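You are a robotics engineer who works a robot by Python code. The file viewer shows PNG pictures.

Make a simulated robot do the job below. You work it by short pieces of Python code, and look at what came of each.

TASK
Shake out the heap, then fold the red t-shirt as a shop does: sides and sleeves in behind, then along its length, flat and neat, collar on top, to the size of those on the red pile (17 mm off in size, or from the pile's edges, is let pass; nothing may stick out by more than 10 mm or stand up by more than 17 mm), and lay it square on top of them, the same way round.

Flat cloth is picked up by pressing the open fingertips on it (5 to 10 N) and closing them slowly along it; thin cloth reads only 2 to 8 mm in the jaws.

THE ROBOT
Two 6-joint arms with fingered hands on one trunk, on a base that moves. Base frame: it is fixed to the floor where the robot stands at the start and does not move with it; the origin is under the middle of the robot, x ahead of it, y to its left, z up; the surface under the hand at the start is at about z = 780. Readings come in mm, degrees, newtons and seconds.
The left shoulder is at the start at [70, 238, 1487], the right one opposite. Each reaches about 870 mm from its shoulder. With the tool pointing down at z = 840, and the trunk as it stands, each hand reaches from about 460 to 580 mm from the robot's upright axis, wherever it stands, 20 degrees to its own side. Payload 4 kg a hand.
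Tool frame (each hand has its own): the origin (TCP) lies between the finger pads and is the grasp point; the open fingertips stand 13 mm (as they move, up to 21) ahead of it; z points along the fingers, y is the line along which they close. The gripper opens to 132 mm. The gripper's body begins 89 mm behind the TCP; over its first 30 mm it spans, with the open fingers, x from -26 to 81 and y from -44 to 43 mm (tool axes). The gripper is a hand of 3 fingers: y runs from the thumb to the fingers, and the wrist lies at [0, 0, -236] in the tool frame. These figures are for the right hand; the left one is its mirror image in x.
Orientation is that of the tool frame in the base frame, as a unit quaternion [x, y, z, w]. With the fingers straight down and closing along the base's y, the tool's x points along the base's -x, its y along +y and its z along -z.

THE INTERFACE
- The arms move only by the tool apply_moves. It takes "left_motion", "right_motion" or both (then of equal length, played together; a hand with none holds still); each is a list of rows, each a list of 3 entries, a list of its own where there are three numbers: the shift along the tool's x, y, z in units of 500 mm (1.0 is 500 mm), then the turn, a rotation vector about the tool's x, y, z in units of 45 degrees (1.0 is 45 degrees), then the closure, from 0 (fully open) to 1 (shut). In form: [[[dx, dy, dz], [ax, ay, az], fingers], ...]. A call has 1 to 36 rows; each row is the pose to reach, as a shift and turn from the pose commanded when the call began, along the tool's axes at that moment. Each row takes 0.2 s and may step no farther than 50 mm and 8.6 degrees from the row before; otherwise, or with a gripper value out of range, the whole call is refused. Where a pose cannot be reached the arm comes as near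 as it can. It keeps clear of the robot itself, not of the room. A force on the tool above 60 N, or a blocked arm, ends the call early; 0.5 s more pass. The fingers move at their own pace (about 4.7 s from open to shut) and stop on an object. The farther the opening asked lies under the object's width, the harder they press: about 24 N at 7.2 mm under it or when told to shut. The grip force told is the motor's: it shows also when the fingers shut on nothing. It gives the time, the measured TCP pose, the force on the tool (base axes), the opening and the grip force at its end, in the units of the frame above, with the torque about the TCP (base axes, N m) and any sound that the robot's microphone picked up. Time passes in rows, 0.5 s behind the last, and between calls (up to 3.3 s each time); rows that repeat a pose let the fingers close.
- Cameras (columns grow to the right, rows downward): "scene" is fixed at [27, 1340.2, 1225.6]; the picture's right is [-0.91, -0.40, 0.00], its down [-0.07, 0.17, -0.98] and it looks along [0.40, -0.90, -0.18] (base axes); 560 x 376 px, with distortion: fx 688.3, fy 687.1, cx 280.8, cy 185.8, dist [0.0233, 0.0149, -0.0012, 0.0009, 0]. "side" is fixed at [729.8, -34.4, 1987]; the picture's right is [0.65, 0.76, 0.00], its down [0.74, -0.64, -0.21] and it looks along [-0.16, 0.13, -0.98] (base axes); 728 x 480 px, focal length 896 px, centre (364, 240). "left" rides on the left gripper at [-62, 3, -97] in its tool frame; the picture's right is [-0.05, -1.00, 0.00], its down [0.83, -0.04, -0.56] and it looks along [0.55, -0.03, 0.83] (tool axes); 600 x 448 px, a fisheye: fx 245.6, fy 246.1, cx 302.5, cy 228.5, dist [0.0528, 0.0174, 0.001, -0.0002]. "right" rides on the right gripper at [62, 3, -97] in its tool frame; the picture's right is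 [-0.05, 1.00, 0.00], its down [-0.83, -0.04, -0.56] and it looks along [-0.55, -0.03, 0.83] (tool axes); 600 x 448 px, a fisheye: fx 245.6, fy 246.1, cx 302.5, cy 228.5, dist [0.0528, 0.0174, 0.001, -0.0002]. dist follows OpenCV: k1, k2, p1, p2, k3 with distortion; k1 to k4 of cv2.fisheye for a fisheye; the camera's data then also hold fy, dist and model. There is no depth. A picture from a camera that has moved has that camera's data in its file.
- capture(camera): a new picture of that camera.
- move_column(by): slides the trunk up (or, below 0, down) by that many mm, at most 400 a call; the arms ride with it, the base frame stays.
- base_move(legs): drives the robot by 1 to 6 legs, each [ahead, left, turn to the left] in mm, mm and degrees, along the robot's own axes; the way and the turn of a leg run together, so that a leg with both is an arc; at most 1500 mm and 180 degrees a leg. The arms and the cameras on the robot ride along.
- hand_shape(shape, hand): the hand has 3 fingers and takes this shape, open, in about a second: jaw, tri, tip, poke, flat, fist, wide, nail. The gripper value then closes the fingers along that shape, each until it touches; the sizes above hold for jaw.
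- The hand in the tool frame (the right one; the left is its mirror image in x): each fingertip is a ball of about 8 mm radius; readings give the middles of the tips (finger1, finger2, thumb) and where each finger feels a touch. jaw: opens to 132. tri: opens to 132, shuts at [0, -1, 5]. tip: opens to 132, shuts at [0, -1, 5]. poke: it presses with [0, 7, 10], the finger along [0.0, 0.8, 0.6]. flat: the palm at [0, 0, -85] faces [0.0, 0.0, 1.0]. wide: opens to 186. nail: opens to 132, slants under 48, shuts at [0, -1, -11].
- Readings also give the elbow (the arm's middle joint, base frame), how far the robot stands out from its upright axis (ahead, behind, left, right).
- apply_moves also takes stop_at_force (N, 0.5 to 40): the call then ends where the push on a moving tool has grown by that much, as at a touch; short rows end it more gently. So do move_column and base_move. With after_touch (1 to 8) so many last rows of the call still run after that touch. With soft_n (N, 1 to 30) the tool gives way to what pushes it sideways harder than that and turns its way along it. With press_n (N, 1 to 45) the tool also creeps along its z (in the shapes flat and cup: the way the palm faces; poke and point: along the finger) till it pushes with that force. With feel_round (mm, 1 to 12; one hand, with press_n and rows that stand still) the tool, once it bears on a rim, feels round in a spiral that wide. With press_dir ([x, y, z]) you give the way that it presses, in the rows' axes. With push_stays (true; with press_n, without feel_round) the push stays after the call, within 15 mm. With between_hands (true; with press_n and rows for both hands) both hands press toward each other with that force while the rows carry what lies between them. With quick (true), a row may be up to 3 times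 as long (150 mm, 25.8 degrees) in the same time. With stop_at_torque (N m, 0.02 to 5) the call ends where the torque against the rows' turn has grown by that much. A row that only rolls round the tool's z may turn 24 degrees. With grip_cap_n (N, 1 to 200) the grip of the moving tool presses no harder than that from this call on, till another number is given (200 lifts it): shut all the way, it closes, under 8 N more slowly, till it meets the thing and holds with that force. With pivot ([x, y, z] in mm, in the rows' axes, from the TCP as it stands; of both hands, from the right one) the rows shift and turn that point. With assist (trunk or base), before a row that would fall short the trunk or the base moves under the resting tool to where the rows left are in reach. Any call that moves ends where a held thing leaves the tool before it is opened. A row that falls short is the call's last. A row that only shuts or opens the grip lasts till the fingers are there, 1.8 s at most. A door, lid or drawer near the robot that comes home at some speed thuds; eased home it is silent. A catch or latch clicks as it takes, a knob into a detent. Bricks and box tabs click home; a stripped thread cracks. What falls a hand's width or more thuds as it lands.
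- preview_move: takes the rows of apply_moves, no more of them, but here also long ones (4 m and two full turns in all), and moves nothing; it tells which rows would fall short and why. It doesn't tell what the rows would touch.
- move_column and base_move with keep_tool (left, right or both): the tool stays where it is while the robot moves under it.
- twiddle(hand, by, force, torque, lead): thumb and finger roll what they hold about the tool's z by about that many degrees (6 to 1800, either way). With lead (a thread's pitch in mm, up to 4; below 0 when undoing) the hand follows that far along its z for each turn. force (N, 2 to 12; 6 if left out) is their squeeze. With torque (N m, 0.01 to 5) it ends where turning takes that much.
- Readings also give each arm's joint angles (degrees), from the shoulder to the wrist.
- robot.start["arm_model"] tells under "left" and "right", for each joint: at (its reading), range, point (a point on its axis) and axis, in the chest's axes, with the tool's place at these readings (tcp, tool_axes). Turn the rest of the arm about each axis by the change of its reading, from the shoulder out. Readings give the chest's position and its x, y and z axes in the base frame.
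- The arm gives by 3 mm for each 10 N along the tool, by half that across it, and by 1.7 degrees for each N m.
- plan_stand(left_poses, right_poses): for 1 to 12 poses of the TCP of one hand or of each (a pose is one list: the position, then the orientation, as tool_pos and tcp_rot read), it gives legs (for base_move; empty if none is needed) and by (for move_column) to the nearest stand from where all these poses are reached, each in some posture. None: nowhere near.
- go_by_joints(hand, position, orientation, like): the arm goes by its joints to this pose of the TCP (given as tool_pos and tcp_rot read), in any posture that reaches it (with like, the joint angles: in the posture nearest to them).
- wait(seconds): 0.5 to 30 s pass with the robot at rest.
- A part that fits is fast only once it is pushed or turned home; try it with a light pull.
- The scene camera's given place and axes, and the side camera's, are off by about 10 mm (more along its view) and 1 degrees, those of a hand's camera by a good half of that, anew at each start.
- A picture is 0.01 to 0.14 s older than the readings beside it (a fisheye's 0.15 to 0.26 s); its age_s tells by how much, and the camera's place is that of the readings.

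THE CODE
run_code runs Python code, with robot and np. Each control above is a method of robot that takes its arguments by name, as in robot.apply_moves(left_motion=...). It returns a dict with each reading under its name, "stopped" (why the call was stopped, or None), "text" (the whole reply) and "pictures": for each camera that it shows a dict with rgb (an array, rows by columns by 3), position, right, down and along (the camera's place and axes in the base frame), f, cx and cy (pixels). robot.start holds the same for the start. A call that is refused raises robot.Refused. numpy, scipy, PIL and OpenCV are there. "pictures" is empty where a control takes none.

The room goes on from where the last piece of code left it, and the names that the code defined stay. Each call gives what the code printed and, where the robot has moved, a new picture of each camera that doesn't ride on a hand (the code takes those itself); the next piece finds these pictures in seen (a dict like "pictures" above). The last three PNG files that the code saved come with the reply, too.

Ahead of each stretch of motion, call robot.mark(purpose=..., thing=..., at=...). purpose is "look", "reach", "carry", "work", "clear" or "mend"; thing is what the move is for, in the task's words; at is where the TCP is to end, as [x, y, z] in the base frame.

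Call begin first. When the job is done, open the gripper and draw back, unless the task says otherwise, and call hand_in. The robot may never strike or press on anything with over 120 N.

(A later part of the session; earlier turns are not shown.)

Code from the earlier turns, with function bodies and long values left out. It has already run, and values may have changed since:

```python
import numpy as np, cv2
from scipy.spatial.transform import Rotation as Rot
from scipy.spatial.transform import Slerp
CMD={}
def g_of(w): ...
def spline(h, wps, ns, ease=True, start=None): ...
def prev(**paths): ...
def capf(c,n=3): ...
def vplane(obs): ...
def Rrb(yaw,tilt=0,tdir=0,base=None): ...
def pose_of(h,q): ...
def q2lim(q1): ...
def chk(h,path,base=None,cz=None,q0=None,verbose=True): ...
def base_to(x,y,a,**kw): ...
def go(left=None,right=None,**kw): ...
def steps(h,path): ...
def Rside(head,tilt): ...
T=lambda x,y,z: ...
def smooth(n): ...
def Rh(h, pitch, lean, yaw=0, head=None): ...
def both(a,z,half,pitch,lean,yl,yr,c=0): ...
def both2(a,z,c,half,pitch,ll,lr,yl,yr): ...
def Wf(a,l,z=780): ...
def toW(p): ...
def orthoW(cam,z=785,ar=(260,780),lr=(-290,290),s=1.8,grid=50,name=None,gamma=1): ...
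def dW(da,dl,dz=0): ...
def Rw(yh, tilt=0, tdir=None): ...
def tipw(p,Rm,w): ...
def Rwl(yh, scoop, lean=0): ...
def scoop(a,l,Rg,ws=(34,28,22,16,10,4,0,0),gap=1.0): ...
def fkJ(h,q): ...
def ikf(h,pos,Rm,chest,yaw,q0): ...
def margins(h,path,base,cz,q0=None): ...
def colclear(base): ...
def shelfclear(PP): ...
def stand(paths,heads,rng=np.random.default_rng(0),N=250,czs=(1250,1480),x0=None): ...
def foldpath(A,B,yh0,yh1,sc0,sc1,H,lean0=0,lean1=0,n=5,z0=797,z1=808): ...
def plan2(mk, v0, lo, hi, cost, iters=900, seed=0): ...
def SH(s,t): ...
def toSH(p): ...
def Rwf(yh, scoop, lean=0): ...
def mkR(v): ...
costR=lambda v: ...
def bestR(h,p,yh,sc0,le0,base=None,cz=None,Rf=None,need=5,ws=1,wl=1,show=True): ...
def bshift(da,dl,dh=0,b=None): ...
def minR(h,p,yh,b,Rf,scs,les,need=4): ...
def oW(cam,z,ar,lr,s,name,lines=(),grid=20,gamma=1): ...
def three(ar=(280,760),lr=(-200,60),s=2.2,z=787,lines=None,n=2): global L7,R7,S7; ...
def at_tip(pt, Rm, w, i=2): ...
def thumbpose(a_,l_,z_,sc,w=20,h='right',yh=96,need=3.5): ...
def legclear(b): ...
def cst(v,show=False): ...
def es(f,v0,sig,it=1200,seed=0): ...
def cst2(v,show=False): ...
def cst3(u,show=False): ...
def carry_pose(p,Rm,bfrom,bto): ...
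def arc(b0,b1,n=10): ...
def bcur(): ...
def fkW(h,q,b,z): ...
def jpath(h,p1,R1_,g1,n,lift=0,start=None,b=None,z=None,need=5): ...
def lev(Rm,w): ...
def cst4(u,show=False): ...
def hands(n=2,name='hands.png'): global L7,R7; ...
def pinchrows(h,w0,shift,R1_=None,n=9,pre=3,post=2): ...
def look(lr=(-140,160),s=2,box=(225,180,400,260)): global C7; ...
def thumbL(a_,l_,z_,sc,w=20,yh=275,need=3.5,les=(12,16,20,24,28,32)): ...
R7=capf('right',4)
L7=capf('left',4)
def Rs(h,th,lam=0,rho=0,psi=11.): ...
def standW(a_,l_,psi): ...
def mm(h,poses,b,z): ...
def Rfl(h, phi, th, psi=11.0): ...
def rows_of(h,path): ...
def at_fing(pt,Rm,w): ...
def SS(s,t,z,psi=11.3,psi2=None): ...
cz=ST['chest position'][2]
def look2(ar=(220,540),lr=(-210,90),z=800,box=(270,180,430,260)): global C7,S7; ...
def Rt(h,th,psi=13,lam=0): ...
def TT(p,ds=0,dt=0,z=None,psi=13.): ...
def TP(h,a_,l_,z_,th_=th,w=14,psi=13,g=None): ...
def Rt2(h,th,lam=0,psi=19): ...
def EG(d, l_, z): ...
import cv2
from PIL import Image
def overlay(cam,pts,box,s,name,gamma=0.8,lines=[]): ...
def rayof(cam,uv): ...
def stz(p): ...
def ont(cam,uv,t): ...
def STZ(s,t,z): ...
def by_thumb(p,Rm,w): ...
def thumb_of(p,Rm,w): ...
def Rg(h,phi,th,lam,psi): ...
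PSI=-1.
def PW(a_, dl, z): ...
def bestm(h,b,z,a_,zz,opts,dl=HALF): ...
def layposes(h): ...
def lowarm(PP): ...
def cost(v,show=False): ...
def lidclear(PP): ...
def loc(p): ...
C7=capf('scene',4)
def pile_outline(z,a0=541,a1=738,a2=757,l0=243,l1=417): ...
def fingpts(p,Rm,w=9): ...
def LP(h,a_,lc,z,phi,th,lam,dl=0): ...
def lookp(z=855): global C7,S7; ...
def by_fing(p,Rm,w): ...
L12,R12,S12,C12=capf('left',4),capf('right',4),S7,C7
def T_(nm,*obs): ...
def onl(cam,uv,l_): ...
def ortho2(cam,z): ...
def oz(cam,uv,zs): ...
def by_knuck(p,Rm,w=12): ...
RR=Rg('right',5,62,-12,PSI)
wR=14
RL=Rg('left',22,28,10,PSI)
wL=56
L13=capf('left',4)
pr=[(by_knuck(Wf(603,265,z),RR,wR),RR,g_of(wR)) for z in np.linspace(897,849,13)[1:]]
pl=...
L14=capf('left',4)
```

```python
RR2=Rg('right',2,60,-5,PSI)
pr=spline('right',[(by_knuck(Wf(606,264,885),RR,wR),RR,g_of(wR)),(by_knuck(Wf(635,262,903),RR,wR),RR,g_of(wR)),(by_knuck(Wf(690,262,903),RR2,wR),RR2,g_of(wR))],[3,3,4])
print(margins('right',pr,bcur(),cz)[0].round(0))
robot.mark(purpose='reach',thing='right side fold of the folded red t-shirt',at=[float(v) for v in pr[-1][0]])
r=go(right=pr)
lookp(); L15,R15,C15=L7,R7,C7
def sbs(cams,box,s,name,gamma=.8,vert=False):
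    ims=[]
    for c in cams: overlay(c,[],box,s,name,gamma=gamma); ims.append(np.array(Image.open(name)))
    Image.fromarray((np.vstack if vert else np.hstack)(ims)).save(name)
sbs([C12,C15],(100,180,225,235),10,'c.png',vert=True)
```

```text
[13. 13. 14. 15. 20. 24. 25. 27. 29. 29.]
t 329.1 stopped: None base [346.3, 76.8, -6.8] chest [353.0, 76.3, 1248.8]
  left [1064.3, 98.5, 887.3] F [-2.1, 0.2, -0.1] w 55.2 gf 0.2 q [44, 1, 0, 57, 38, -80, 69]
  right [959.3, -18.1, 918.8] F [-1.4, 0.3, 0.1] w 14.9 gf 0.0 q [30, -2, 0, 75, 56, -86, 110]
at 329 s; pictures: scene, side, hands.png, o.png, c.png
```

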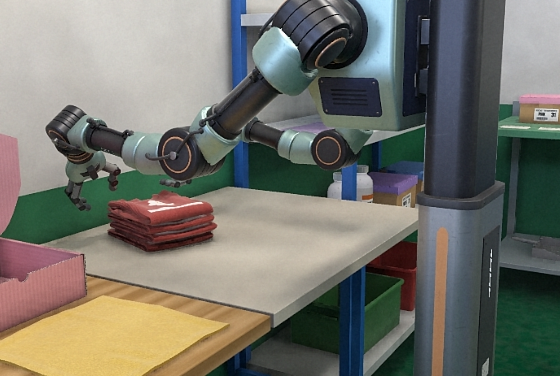

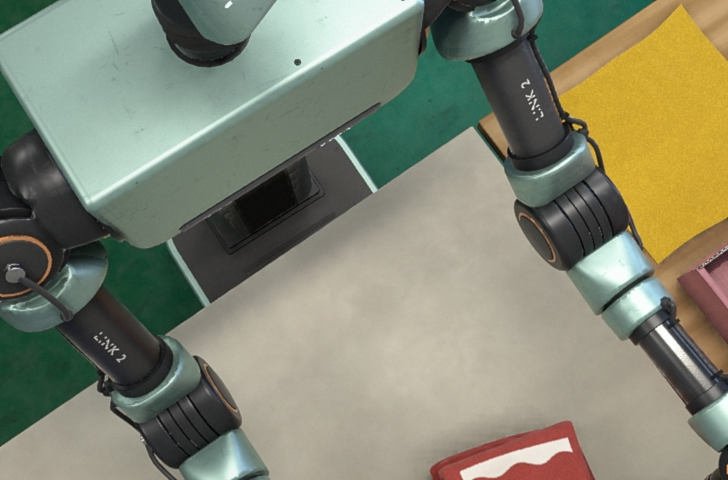

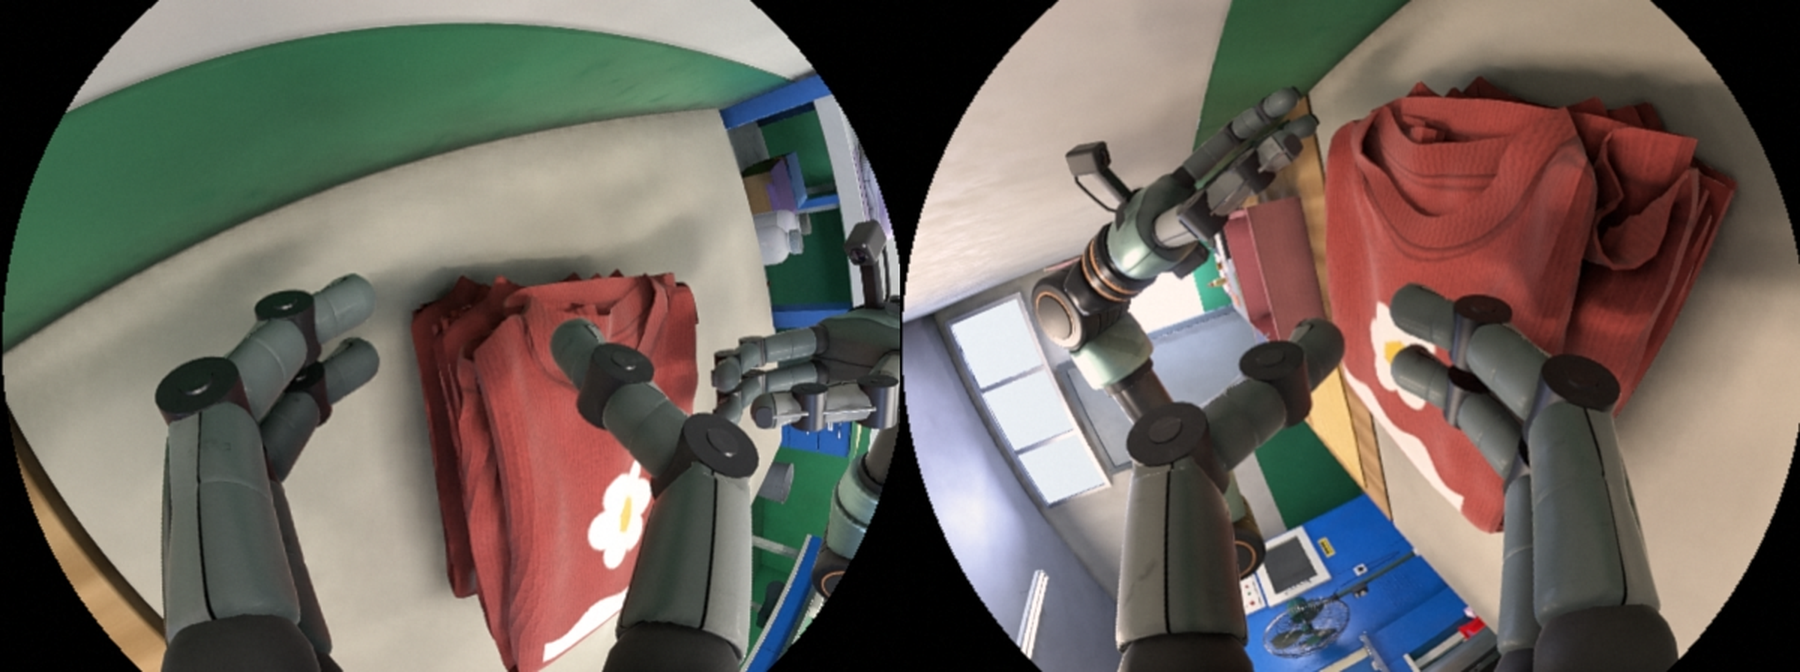

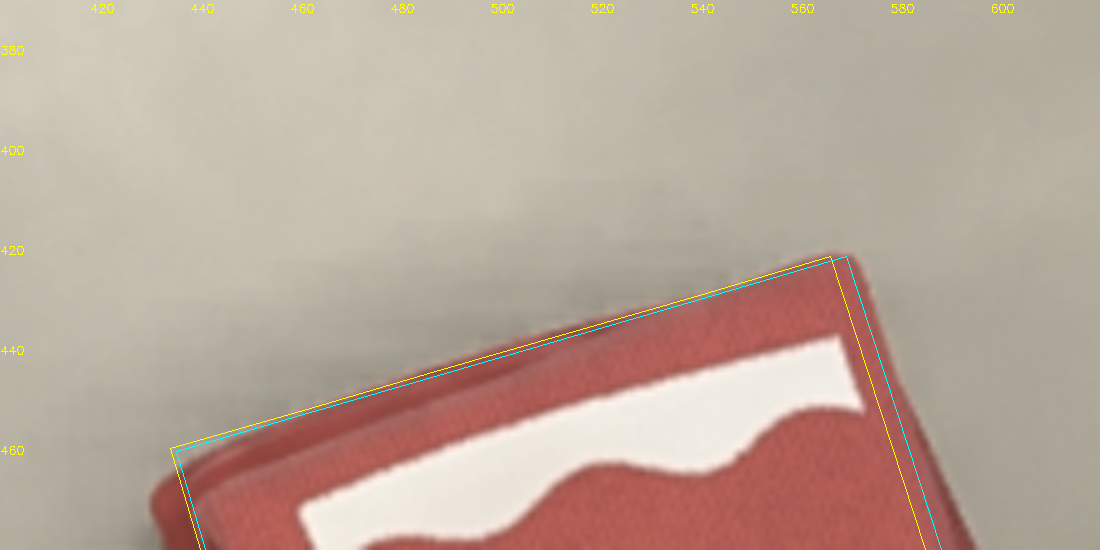

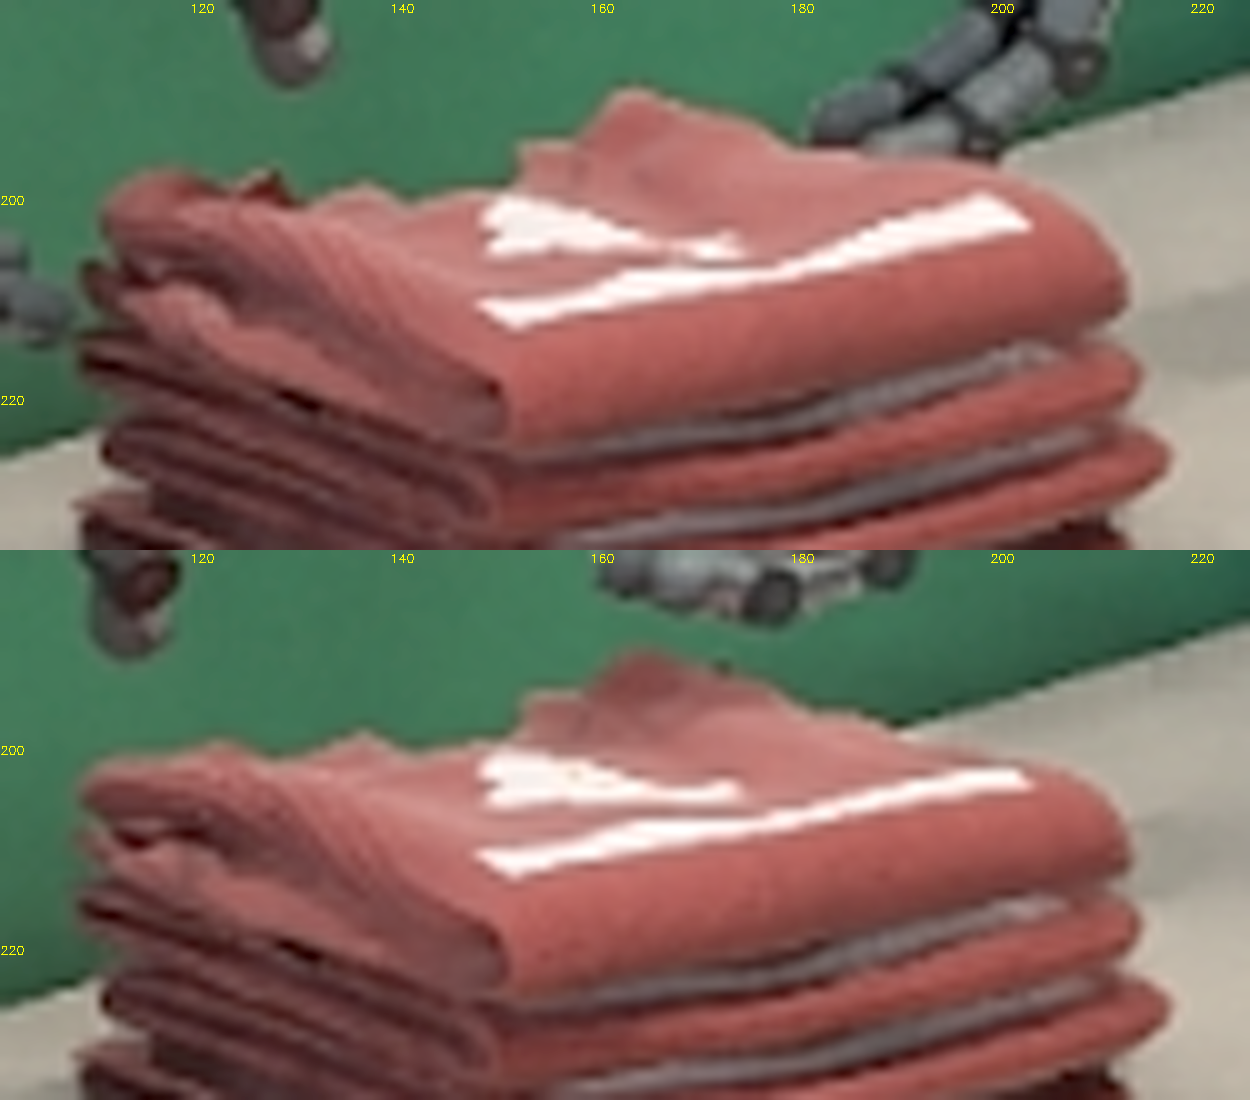

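```python
def Rp(h,th,yaw): return Rs(h,th,0,0,PSI+(yaw if h=='left' else -yaw))
for h,l_,opts in(('left',407,[(48,20),(48,28),(45,24),(50,12)]),('right',262,[(58,0),(60,-8),(60,-14),(64,-14)])):
  for th,yaw in opts:
    out=[]
    for a_ in (570,610,650,690,718):
        Rm=Rp(h,th,yaw); m,PP,Q=mm(h,[(by_knuck(Wf(a_,l_,z),Rm,14),Rm) for z in(862,895)],bcur(),cz); out.append((round(m.min()),round(lidclear(PP))))
    print(h,th,yaw,out)
Rm=Rp('left',48,24); print([(*toW(q).round(0).tolist(),round(q[2])) for q in fingpts(by_knuck(Wf(650,409,862),Rm,14),Rm,14)])
overlay(R15,[],(270,40,580,300),3.6,'a.png',gamma=0.7)
```

```text
left 48 20 [(12, 111), (14, 85), (17, 66), (19, 58), (-648, 62)]
left 48 28 [(16, 130), (18, 102), (21, 80), (26, 68), (14, 67)]
left 45 24 [(12, 125), (14, 99), (18, 80), (23, 71), (6, 72)]
left 50 12 [(8, 89), (10, 65), (14, 50), (-6, 49), (-46, 57)]
right 58 0 [(-11, 466), (2, 462), (15, 461), (27, 464), (34, 467)]
right 60 -8 [(0, 467), (11, 464), (24, 465), (28, 468), (30, 473)]
right 60 -14 [(3, 463), (16, 462), (22, 463), (24, 468), (23, 473)]
right 64 -14 [(8, 470), (20, 469), (23, 470), (25, 475), (20, 480)]
[(671.0, 390.0, 862), (666.0, 401.0, 862), (661.0, 414.0, 862), (655.0, 428.0, 869), (649.0, 442.0, 876), (649.0, 380.0, 862), (644.0, 392.0, 862), (639.0, 404.0, 862), (633.0, 419.0, 869), (627.0, 433.0, 876)]
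at 329 s; pictures: a.png
```

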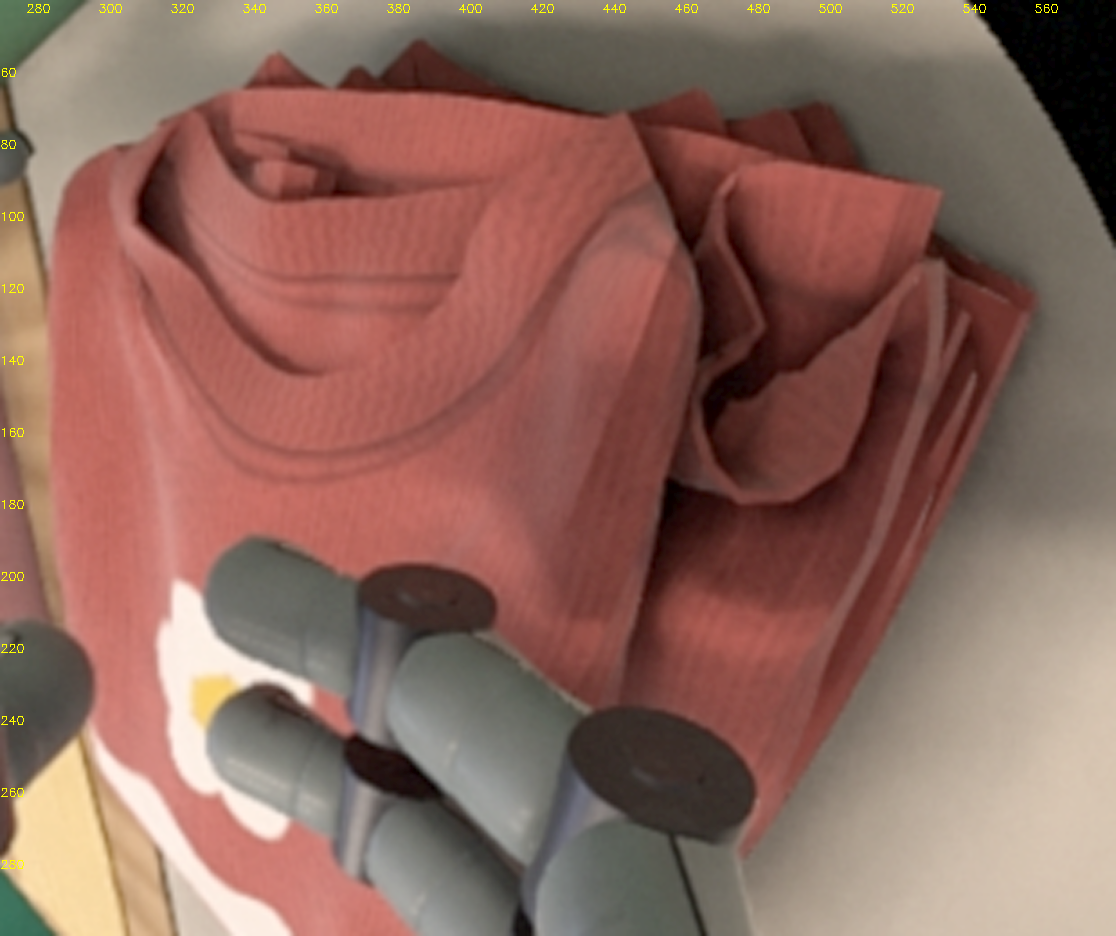

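```python
T_('loop',(R12,(321,194)),(R15,(482,180)),(C15,(172,191.5)))
T_('hem corner',(R12,(368,146)),(R15,(530,112)))
T_('shoulder',(R12,(308,141)),(R15,(446,100)))
RLp=Rp('left',48,26); wL=14
k=lambda a_,l_,z:(by_knuck(Wf(a_,l_,z),RLp,14),RLp,g_of(14))
Rmid=Slerp([0,1],Rot.from_matrix([CMD['left'][1],RLp]))(.5).as_matrix()
pl=spline('left',[(CMD['left'][0]+Wf(-10,-14,0)-Wf(0,0,0)+[0,0,26],Rmid,g_of(36)),k(690,408,897),k(690,408,862)],[4,5,5])
RS=Rg('right',25,42,-6,PSI); wS=22
near=lambda p:np.array(p)-RS@np.array([12,wS/2+5,4.5])
print([(*toW(q).round(0).tolist(),round(q[2])) for q in tipw(near(Wf(696,243,860)),RS,wS-6)])
pr=spline('right',[(near(Wf(668,243,893)),RS,g_of(wS)),(near(Wf(672,242,866)),RS,g_of(wS))],[7,5])
pr+=[pr[-1]]*2
pr+=spline('right',[(near(Wf(690,242,862)),RS,g_of(wS)),(near(Wf(738,244,860)),RS,g_of(wS)),(near(Wf(745,243,880)),RS,g_of(wS)),(near(Wf(735,243,900)),RS,g_of(wS))],[3,5,3,3],start=pr[-1])
for h,p in(('left',pl),('right',pr)):
    m,PP,Q=margins(h,p,bcur(),cz); print(h,m.round(0),round(lidclear(PP)))
print([(*toW(fingpts(p,Rm,132*(1-g))[5]).round(0).tolist(),round(fingpts(p,Rm,132*(1-g))[:,2].min()-9)) for p,Rm,g in pl])
prev(left=pl,right=pr)
```

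```text
loop [721. 244.] 870.0 [3.6 3.9 3. ]
hem corner [749. 235.] 854.0 [1.3 1.3]
shoulder [746. 263.] 871.0 [2.5 2.5]
[(674.0, 242.0, 852), (696.0, 243.0, 860), (676.0, 266.0, 876)]
left [33. 32. 31. 29. 28. 27. 25. 25. 25. 25. 26. 27. 28. 27.] 56
right [29. 28. 23. 17. 10.  2. -6. -5. -4. -3. -3. -2. -2. -2. -2. -0.  2.  5.
  9. 14. 17. 19. 20. 21. 21. 20. 19. 19.] 467
[(734.0, 461.0, 859), (730.0, 456.0, 868), (725.0, 448.0, 877), (719.0, 439.0, 884), (714.0, 429.0, 885), (706.0, 414.0, 886), (697.0, 397.0, 887), (691.0, 384.0, 887), (690.0, 379.0, 887), (690.0, 379.0, 882), (690.0, 379.0, 874), (690.0, 379.0, 864), (690.0, 379.0, 856), (690.0, 379.0, 853)]
left 28 max step (15.8, 5.6)
right 28 max step (13.7, 4.9)
right hand would fall short: row 7, 8, 9, 10, 11, 12, 13, 14, 15, 16 (row 7: the arm would meet the robot's body; short by 5.0 mm and 4.0 degrees; another posture of the arm reaches the last pose; with assist the robot looks for a place from which the rows are in reach)
left fingertips at the last pose, as now bent (base frame): [[1021.0, 80.0, 843.0], [997.0, 79.0, 843.0], [1010.0, 31.0, 898.0]]
right fingertips at the last pose, as now bent (base frame): [[984.0, -78.0, 898.0], [963.0, -70.0, 890.0], [975.0, -50.0, 914.0]]
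at 329 s; pictures: scene, side
```

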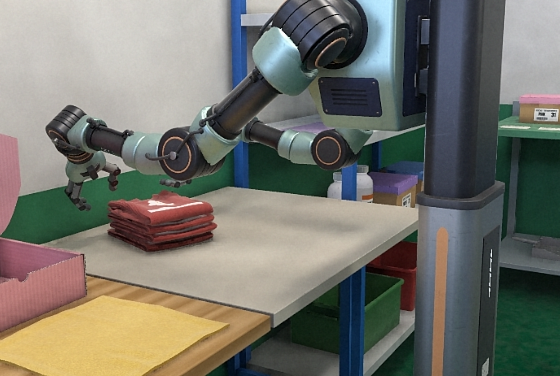

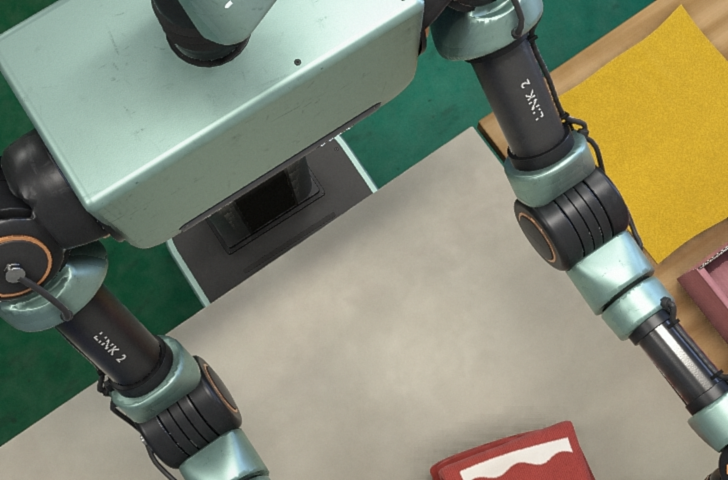

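```python
RS=Rg('right',8,46,-10,PSI); wS=30
far=lambda p:np.array(p)-RS@np.array([12,wS/2+5,4.5])
print([(*toW(q).round(0).tolist(),round(q[2])) for q in tipw(far(Wf(700,243,861)),RS,wS-6)])
pr=spline('right',[(far(Wf(692,243,895)),RS,g_of(wS)),(far(Wf(694,242,868)),RS,g_of(wS))],[8,6])
pr+=spline('right',[(far(Wf(705,243,862)),RS,g_of(wS)),(far(Wf(745,245,860)),RS,g_of(wS)),(far(Wf(752,244,880)),RS,g_of(wS)),(far(Wf(745,243,902)),RS,g_of(wS))],[3,5,3,3],start=pr[-1])
m,PP,Q=margins('right',pr,bcur(),cz); print(m.round(0)); assert m.min()>3
robot.mark(purpose='work',thing='folded red t-shirt: press the left side fold, smooth the hem',at=[float(v) for v in pr[-1][0]])
r=go(left=pl,right=pr)
lookp(); L16,R16,C16=L7,R7,C7
overlay(R16,[],(230,90,520,380),3.6,'a.png',gamma=0.7)
```

```text
[(676.0, 240.0, 861), (700.0, 243.0, 861), (685.0, 270.0, 891)]
[29. 27. 26. 24. 22. 21. 19. 18. 18. 19. 20. 20. 21. 21. 21. 22. 23. 23.
 24. 25. 26. 27. 27. 26. 25. 23. 22. 22.]
t 335.0 stopped: None base [346.3, 76.8, -6.8] chest [352.2, 76.1, 1248.8]
  left [1009.9, 59.0, 875.5] F [-2.8, 0.0, 5.0] w 14.2 gf 0.0 q [44, 0, 0, 51, 47, -87, 99]
  right [983.8, -69.1, 917.3] F [-1.0, 0.2, -0.2] w 29.3 gf 0.0 q [40, 0, 0, 66, 45, -93, 108]
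at 335 s; pictures: scene, side, o.png, c.png, a.png
```

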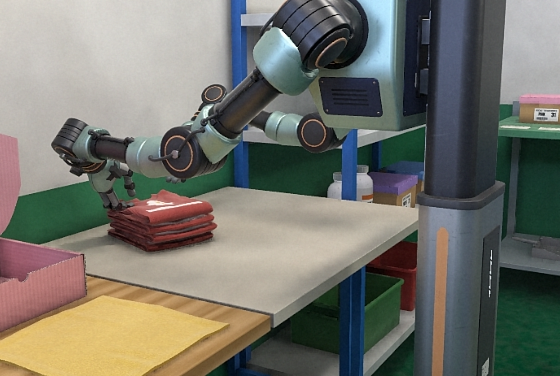

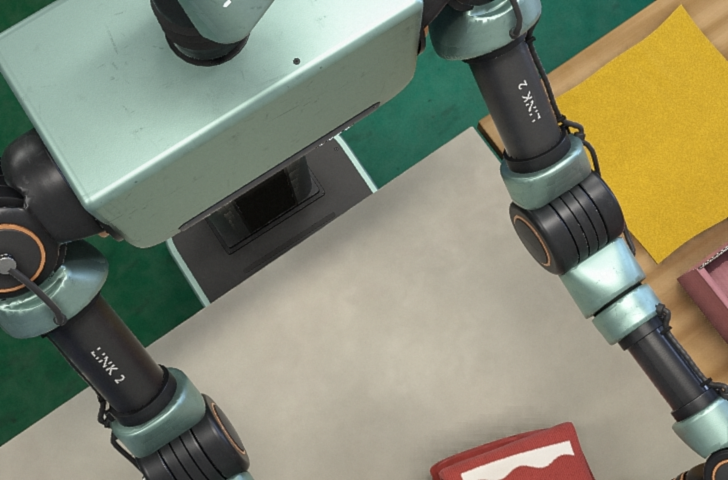

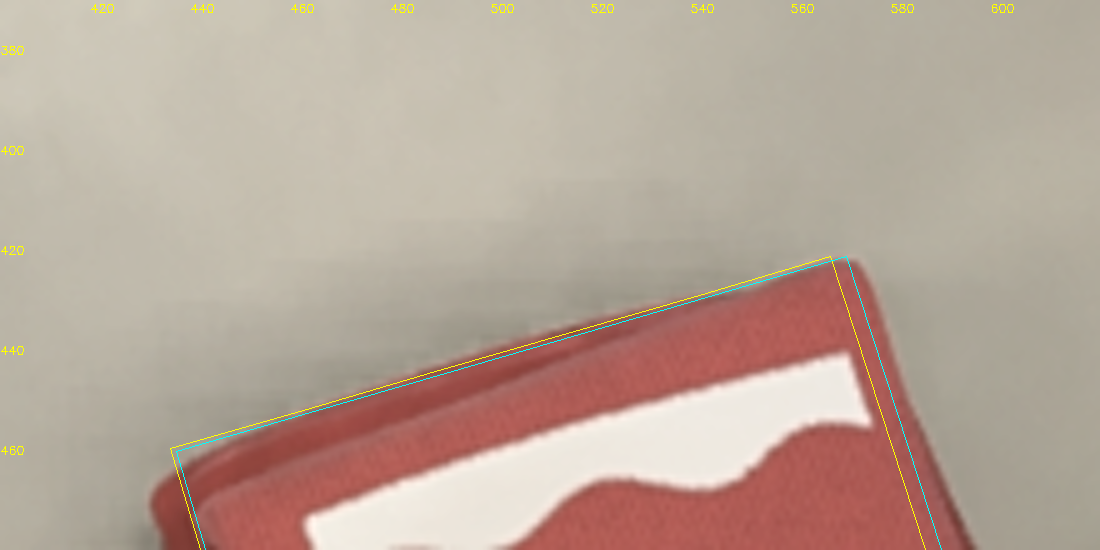

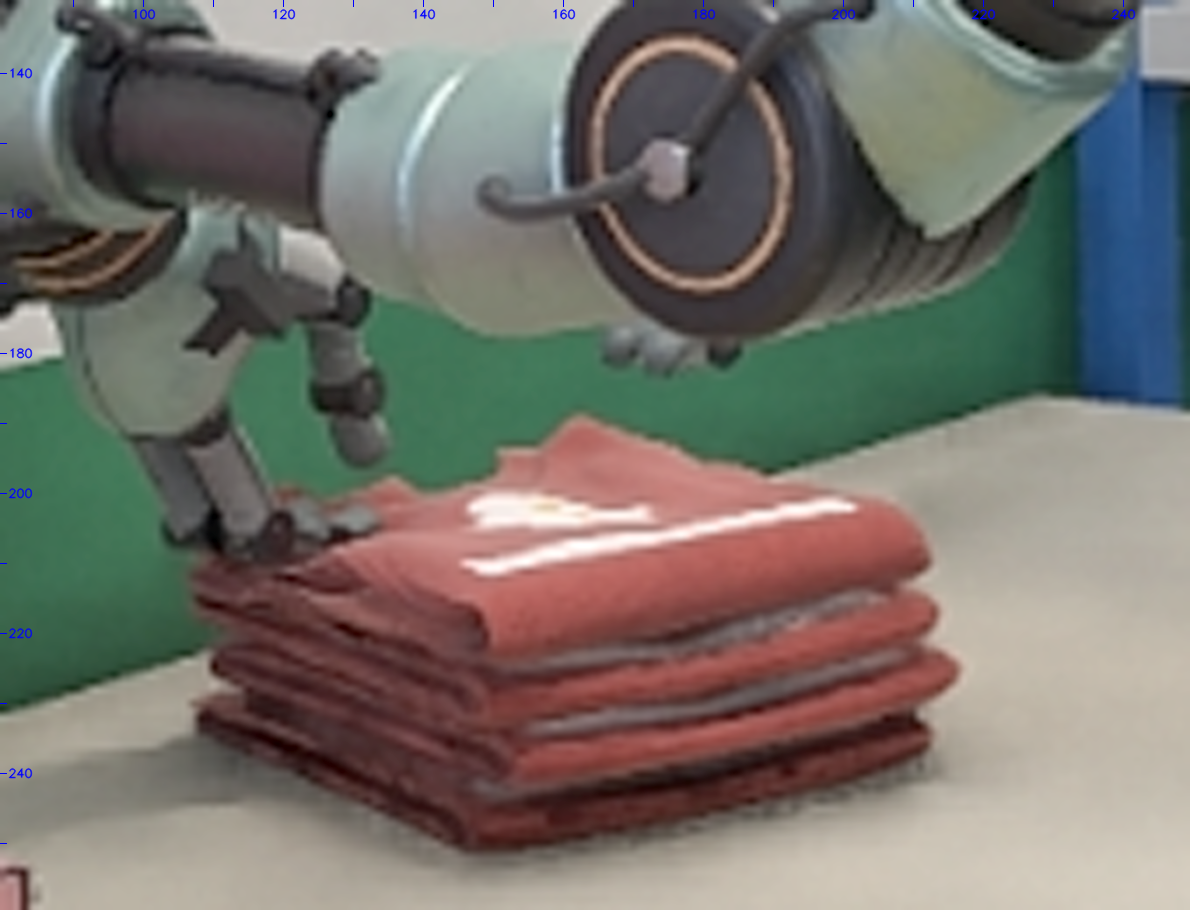

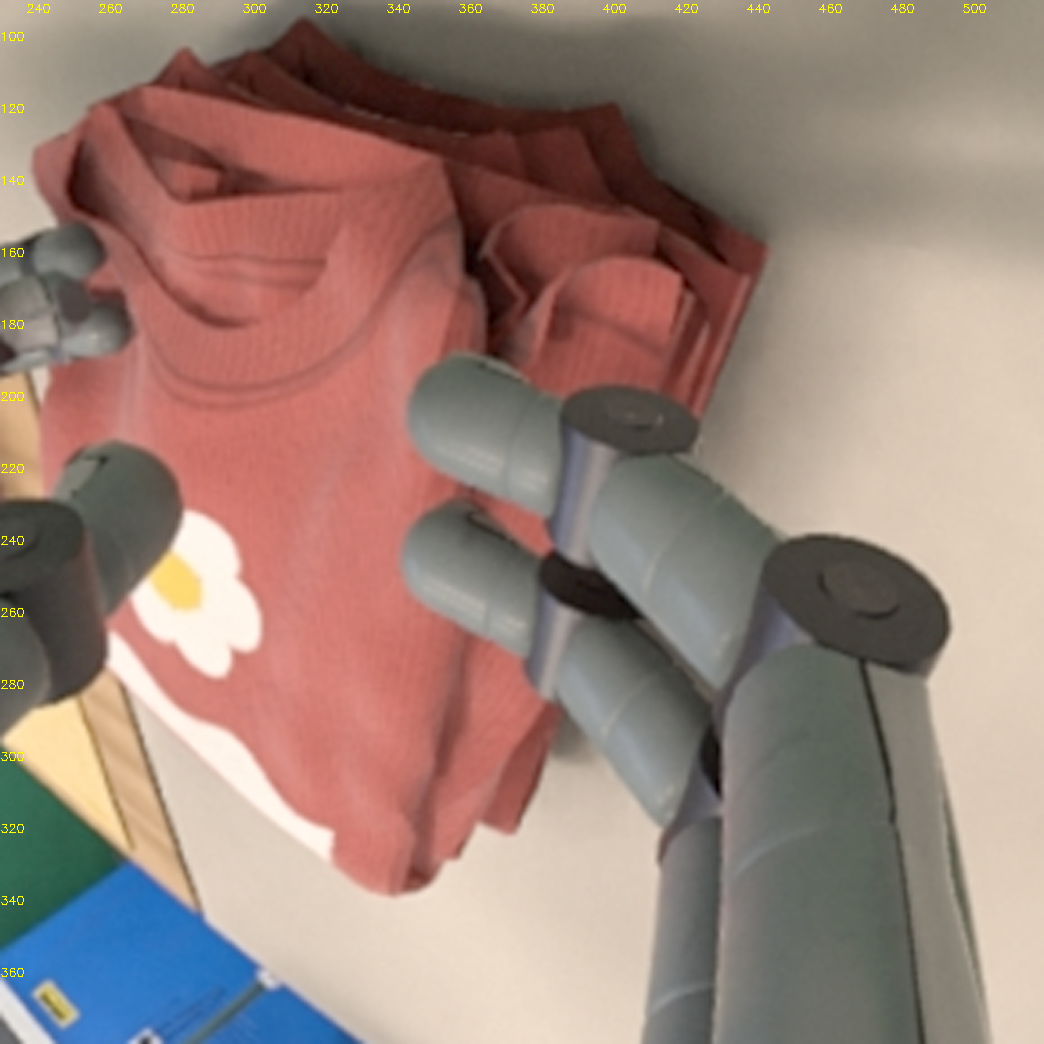

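```python
def kp(h,a_,l_,z,Rm): return (by_knuck(Wf(a_,l_,z),Rm,14),Rm,g_of(14))
def hop(h,frm,to,Rm0,Rm1,zt=893,zb=862):
    # rise from a press at frm, cross, and press at to (a,l)
    Rh=Slerp([0,1],Rot.from_matrix([Rm0,Rm1])); out=[]
    for f,z in [(0,zb+7),(.05,zb+19),(.25,zt-2),(.55,zt),(.85,zt-2),(1,zb+21),(1,zb+11),(1,zb+3),(1,zb),(1,zb)]:
        out.append(kp(h,frm[0]+(to[0]-frm[0])*f,frm[1]+(to[1]-frm[1])*f,z,Rh(f).as_matrix()))
    return out
RRa=Rp('right',56,-2); RRb=Rp('right',58,-5)
pr=spline('right',[kp('right',724,269,897,RRa)],[6])
pr+=[kp('right',a_,l_,z,RRa) for a_,l_,z in[(724,269,890),(724,268,881),(724,266,873),(724,263,866),(724,261,862),(724,260,860.5),(724,260,860.5)]]
pl=[(CMD['left'][0],CMD['left'][1],g_of(14))]*len(pr)
pr+=hop('right',(724,260),(666,261),RRa,RRb); pl+=hop('left',(690,408),(642,408),RLp,RLp)
pr+=[kp('right',666-d,261,z,RRb) for d,z in[(0,869),(1,881),(8,891),(18,896),(24,897)]]
pl+=[kp('left',642-d,408,z,RLp) for d,z in[(0,869),(1,881),(8,891),(18,896),(24,897)]]
for h,p in(('left',pl),('right',pr)):
    m,PP,Q=margins(h,p,bcur(),cz); print(h,m.min().round(0),round(lidclear(PP))); assert m.min()>3
robot.mark(purpose='work',thing='folded red t-shirt: press the side folds flat',at=[float(v) for v in pr[22][0]])
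r=go(left=pl,right=pr)
lookp(); L17,R17,C17=L7,R7,C7
sbs([C12,C17],(100,180,225,235),10,'c.png',vert=True)
```

```text
left 17.0 64
right 17.0 458
t 341.2 stopped: None base [346.3, 76.8, -6.8] chest [352.2, 76.7, 1248.8]
  left [942.7, 88.8, 908.4] F [-2.0, 0.4, 0.2] w 12.7 gf 0.1 q [30, 3, 0, 81, 50, -98, 110]
  right [914.9, 1.2, 912.4] F [-1.2, 0.0, -0.2] w 13.9 gf 0.0 q [22, -6, 0, 87, 51, -90, 113]
at 341 s; pictures: scene, side, hands.png, o.png, c.png
```

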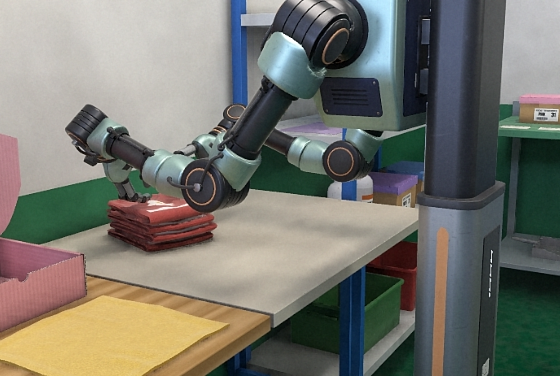

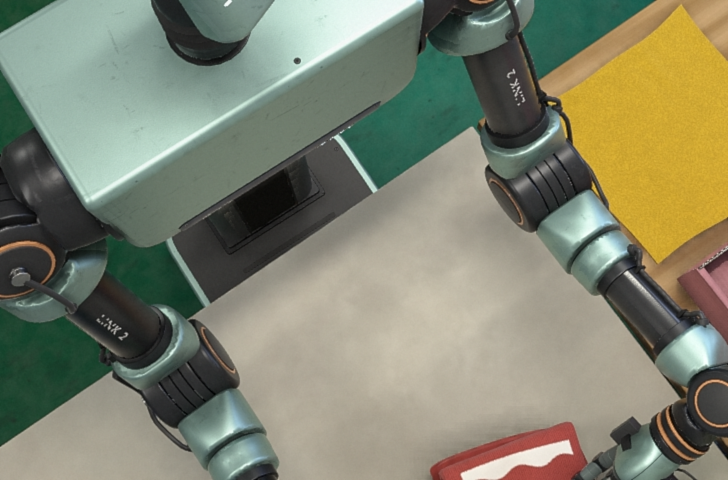

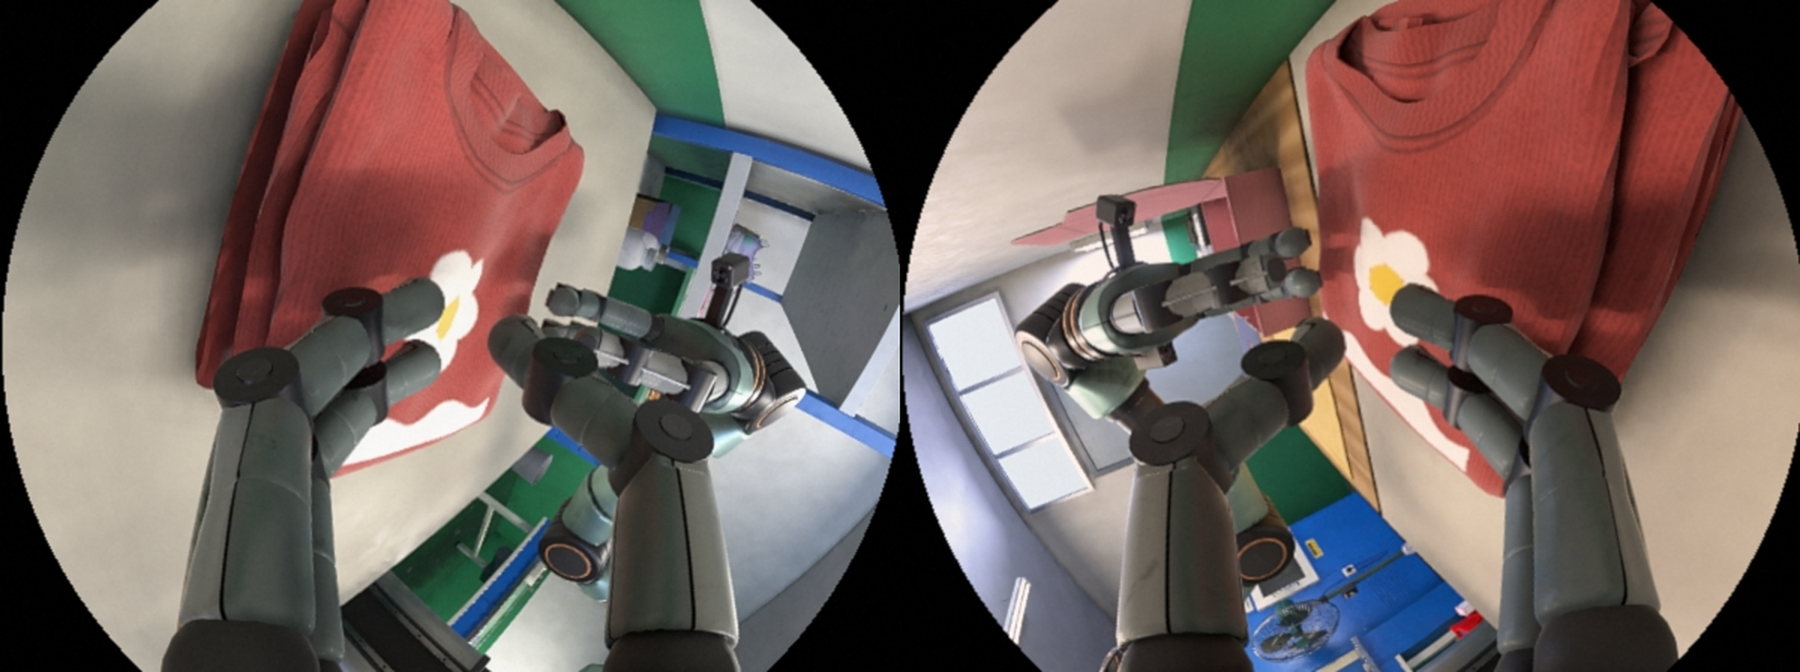

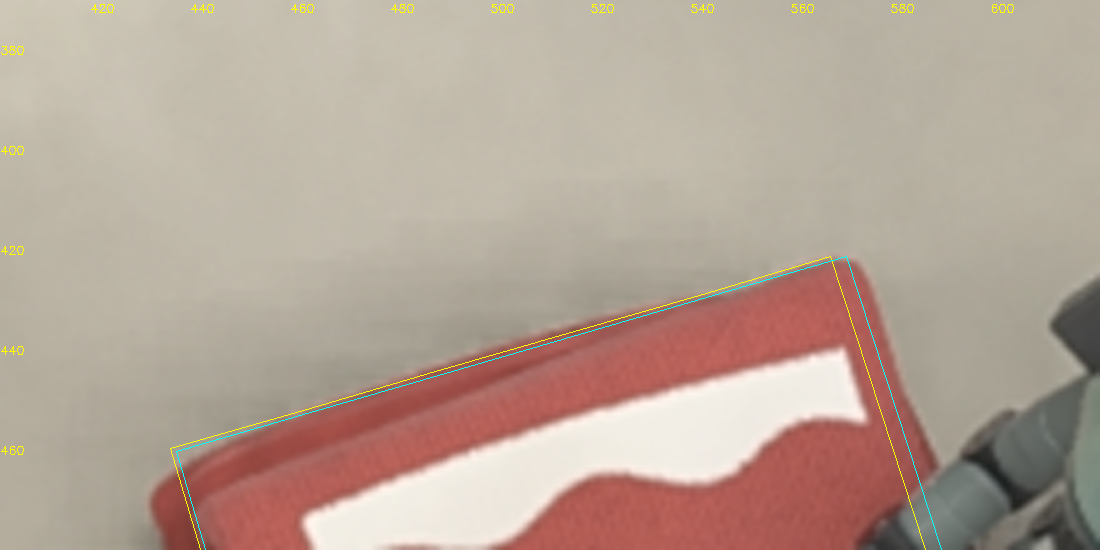

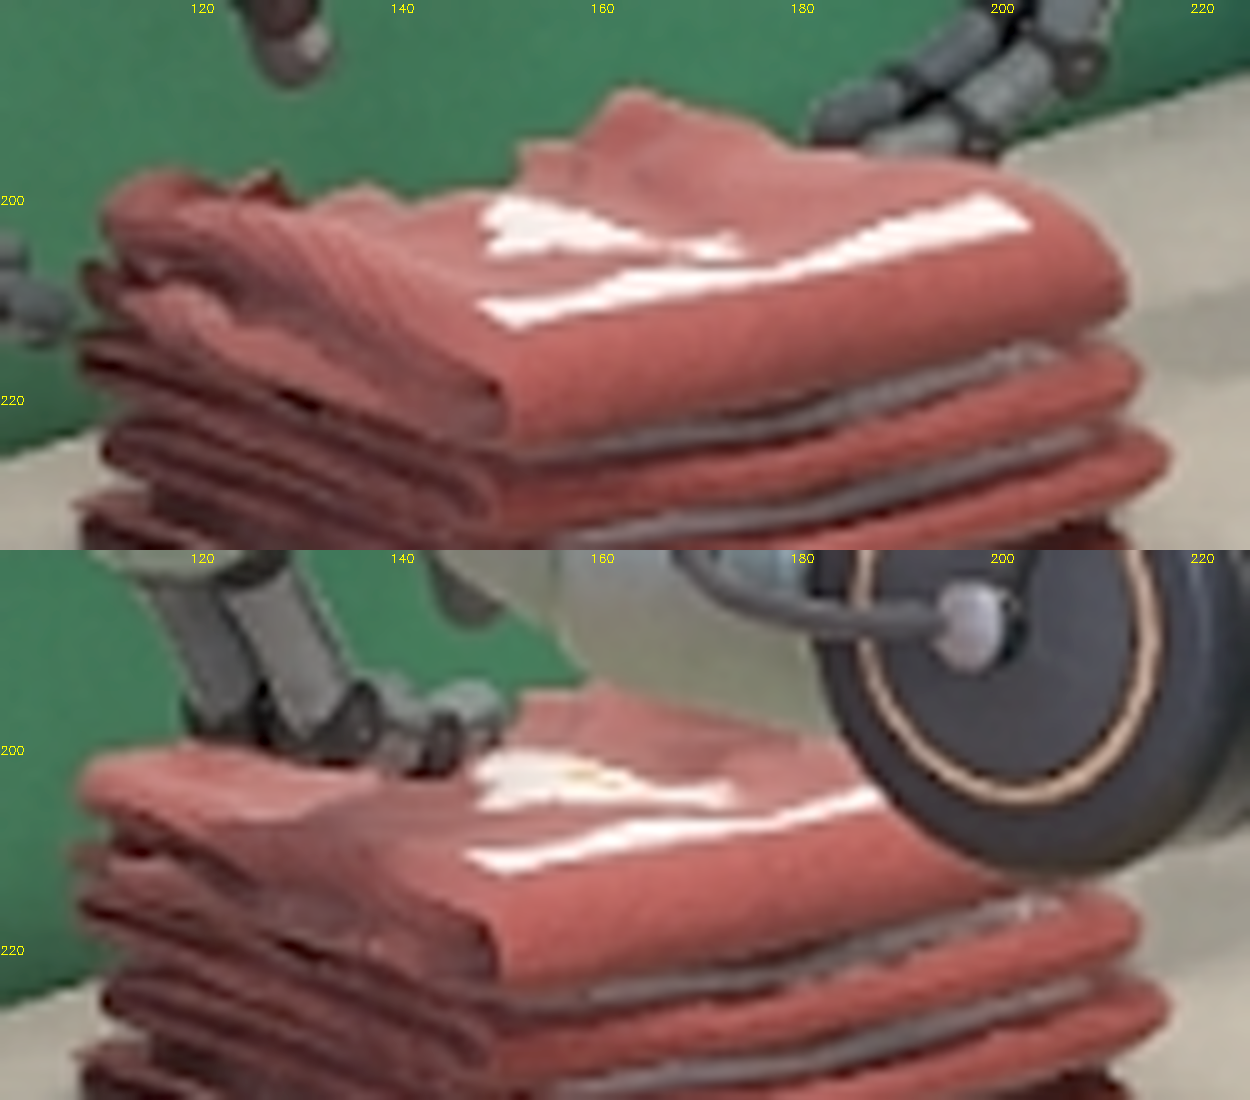

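```python
L17,R17=capf('left',4),capf('right',4)
overlay(L17,[],(120,0,400,330),3.2,'a.png',gamma=0.7); overlay(R17,[],(255,0,570,340),3.2,'b.png',gamma=0.7)
def redmask(cam):
    im=cv2.GaussianBlur(cam['rgb'].astype(np.float32),(0,0),.6); return (im[...,0]-im[...,1])/(im[...,0]+im[...,1]+10)
def edge_along(cam,p0,p1,thr=.22):
    m=redmask(cam); t=np.linspace(0,1,400); uv=np.array(p0)+t[:,None]*(np.array(p1,float)-p0)
    v=cv2.remap(m,uv[:,0:1].astype(np.float32),uv[:,1:2].astype(np.float32),cv2.INTER_LINEAR)[:,0]; i=np.argmax(v>thr); return tuple(uv[i].round(1))
print('right ridge')
for v in (100,110,125,145,165,185): uv=edge_along(L17,(405,v),(330,v)); print(uv,[onl(L17,uv,l_) for l_ in (255,268,285)])
print('left ridge')
for v in (40,55,75,100,130,160): uv=edge_along(R17,(264 if v<70 else 270,v),(300,v),.27); print(uv,[onl(R17,uv,l_) for l_ in (390,403,412)])
T_('flower',(L17,(300,210)),(R17,(322,188)))
T_('neckline',(L17,(338,102)),(R17,(338,68)))
```

```text
right ridge
(np.float64(386.8), np.float64(100.0)) [(747.0, 255.0, 864), (741.0, 268.0, 870), (734.0, 285.0, 878)]
(np.float64(387.3), np.float64(110.0)) [(737.0, 255.0, 868), (732.0, 268.0, 874), (726.0, 285.0, 881)]
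(np.float64(382.6), np.float64(125.0)) [(721.0, 255.0, 868), (717.0, 268.0, 874), (712.0, 285.0, 882)]
(np.float64(373.0), np.float64(145.0)) [(699.0, 255.0, 866), (697.0, 268.0, 872), (693.0, 285.0, 880)]
(np.float64(363.1), np.float64(165.0)) [(678.0, 255.0, 864), (676.0, 268.0, 870), (675.0, 285.0, 878)]
(np.float64(356.1), np.float64(185.0)) [(657.0, 255.0, 864), (657.0, 268.0, 870), (657.0, 285.0, 878)]
left ridge
(np.float64(272.8), np.float64(40.0)) [(728.0, 390.0, 877), (729.0, 403.0, 871), (730.0, 412.0, 867)]
(np.float64(271.6), np.float64(55.0)) [(717.0, 390.0, 879), (718.0, 403.0, 873), (718.0, 412.0, 869)]
(np.float64(273.6), np.float64(75.0)) [(702.0, 390.0, 878), (702.0, 403.0, 872), (701.0, 412.0, 868)]
(np.float64(277.2), np.float64(100.0)) [(683.0, 390.0, 877), (681.0, 403.0, 870), (680.0, 412.0, 866)]
(np.float64(280.7), np.float64(130.0)) [(659.0, 390.0, 875), (655.0, 403.0, 869), (652.0, 412.0, 864)]
(np.float64(281.0), np.float64(160.0)) [(632.0, 390.0, 877), (627.0, 403.0, 871), (623.0, 412.0, 866)]
flower [627. 338.] 871.0 [0.4 0.4]
neckline [708. 332.] 865.0 [0.1 0.1]
at 341 s; pictures: a.png, b.png
```

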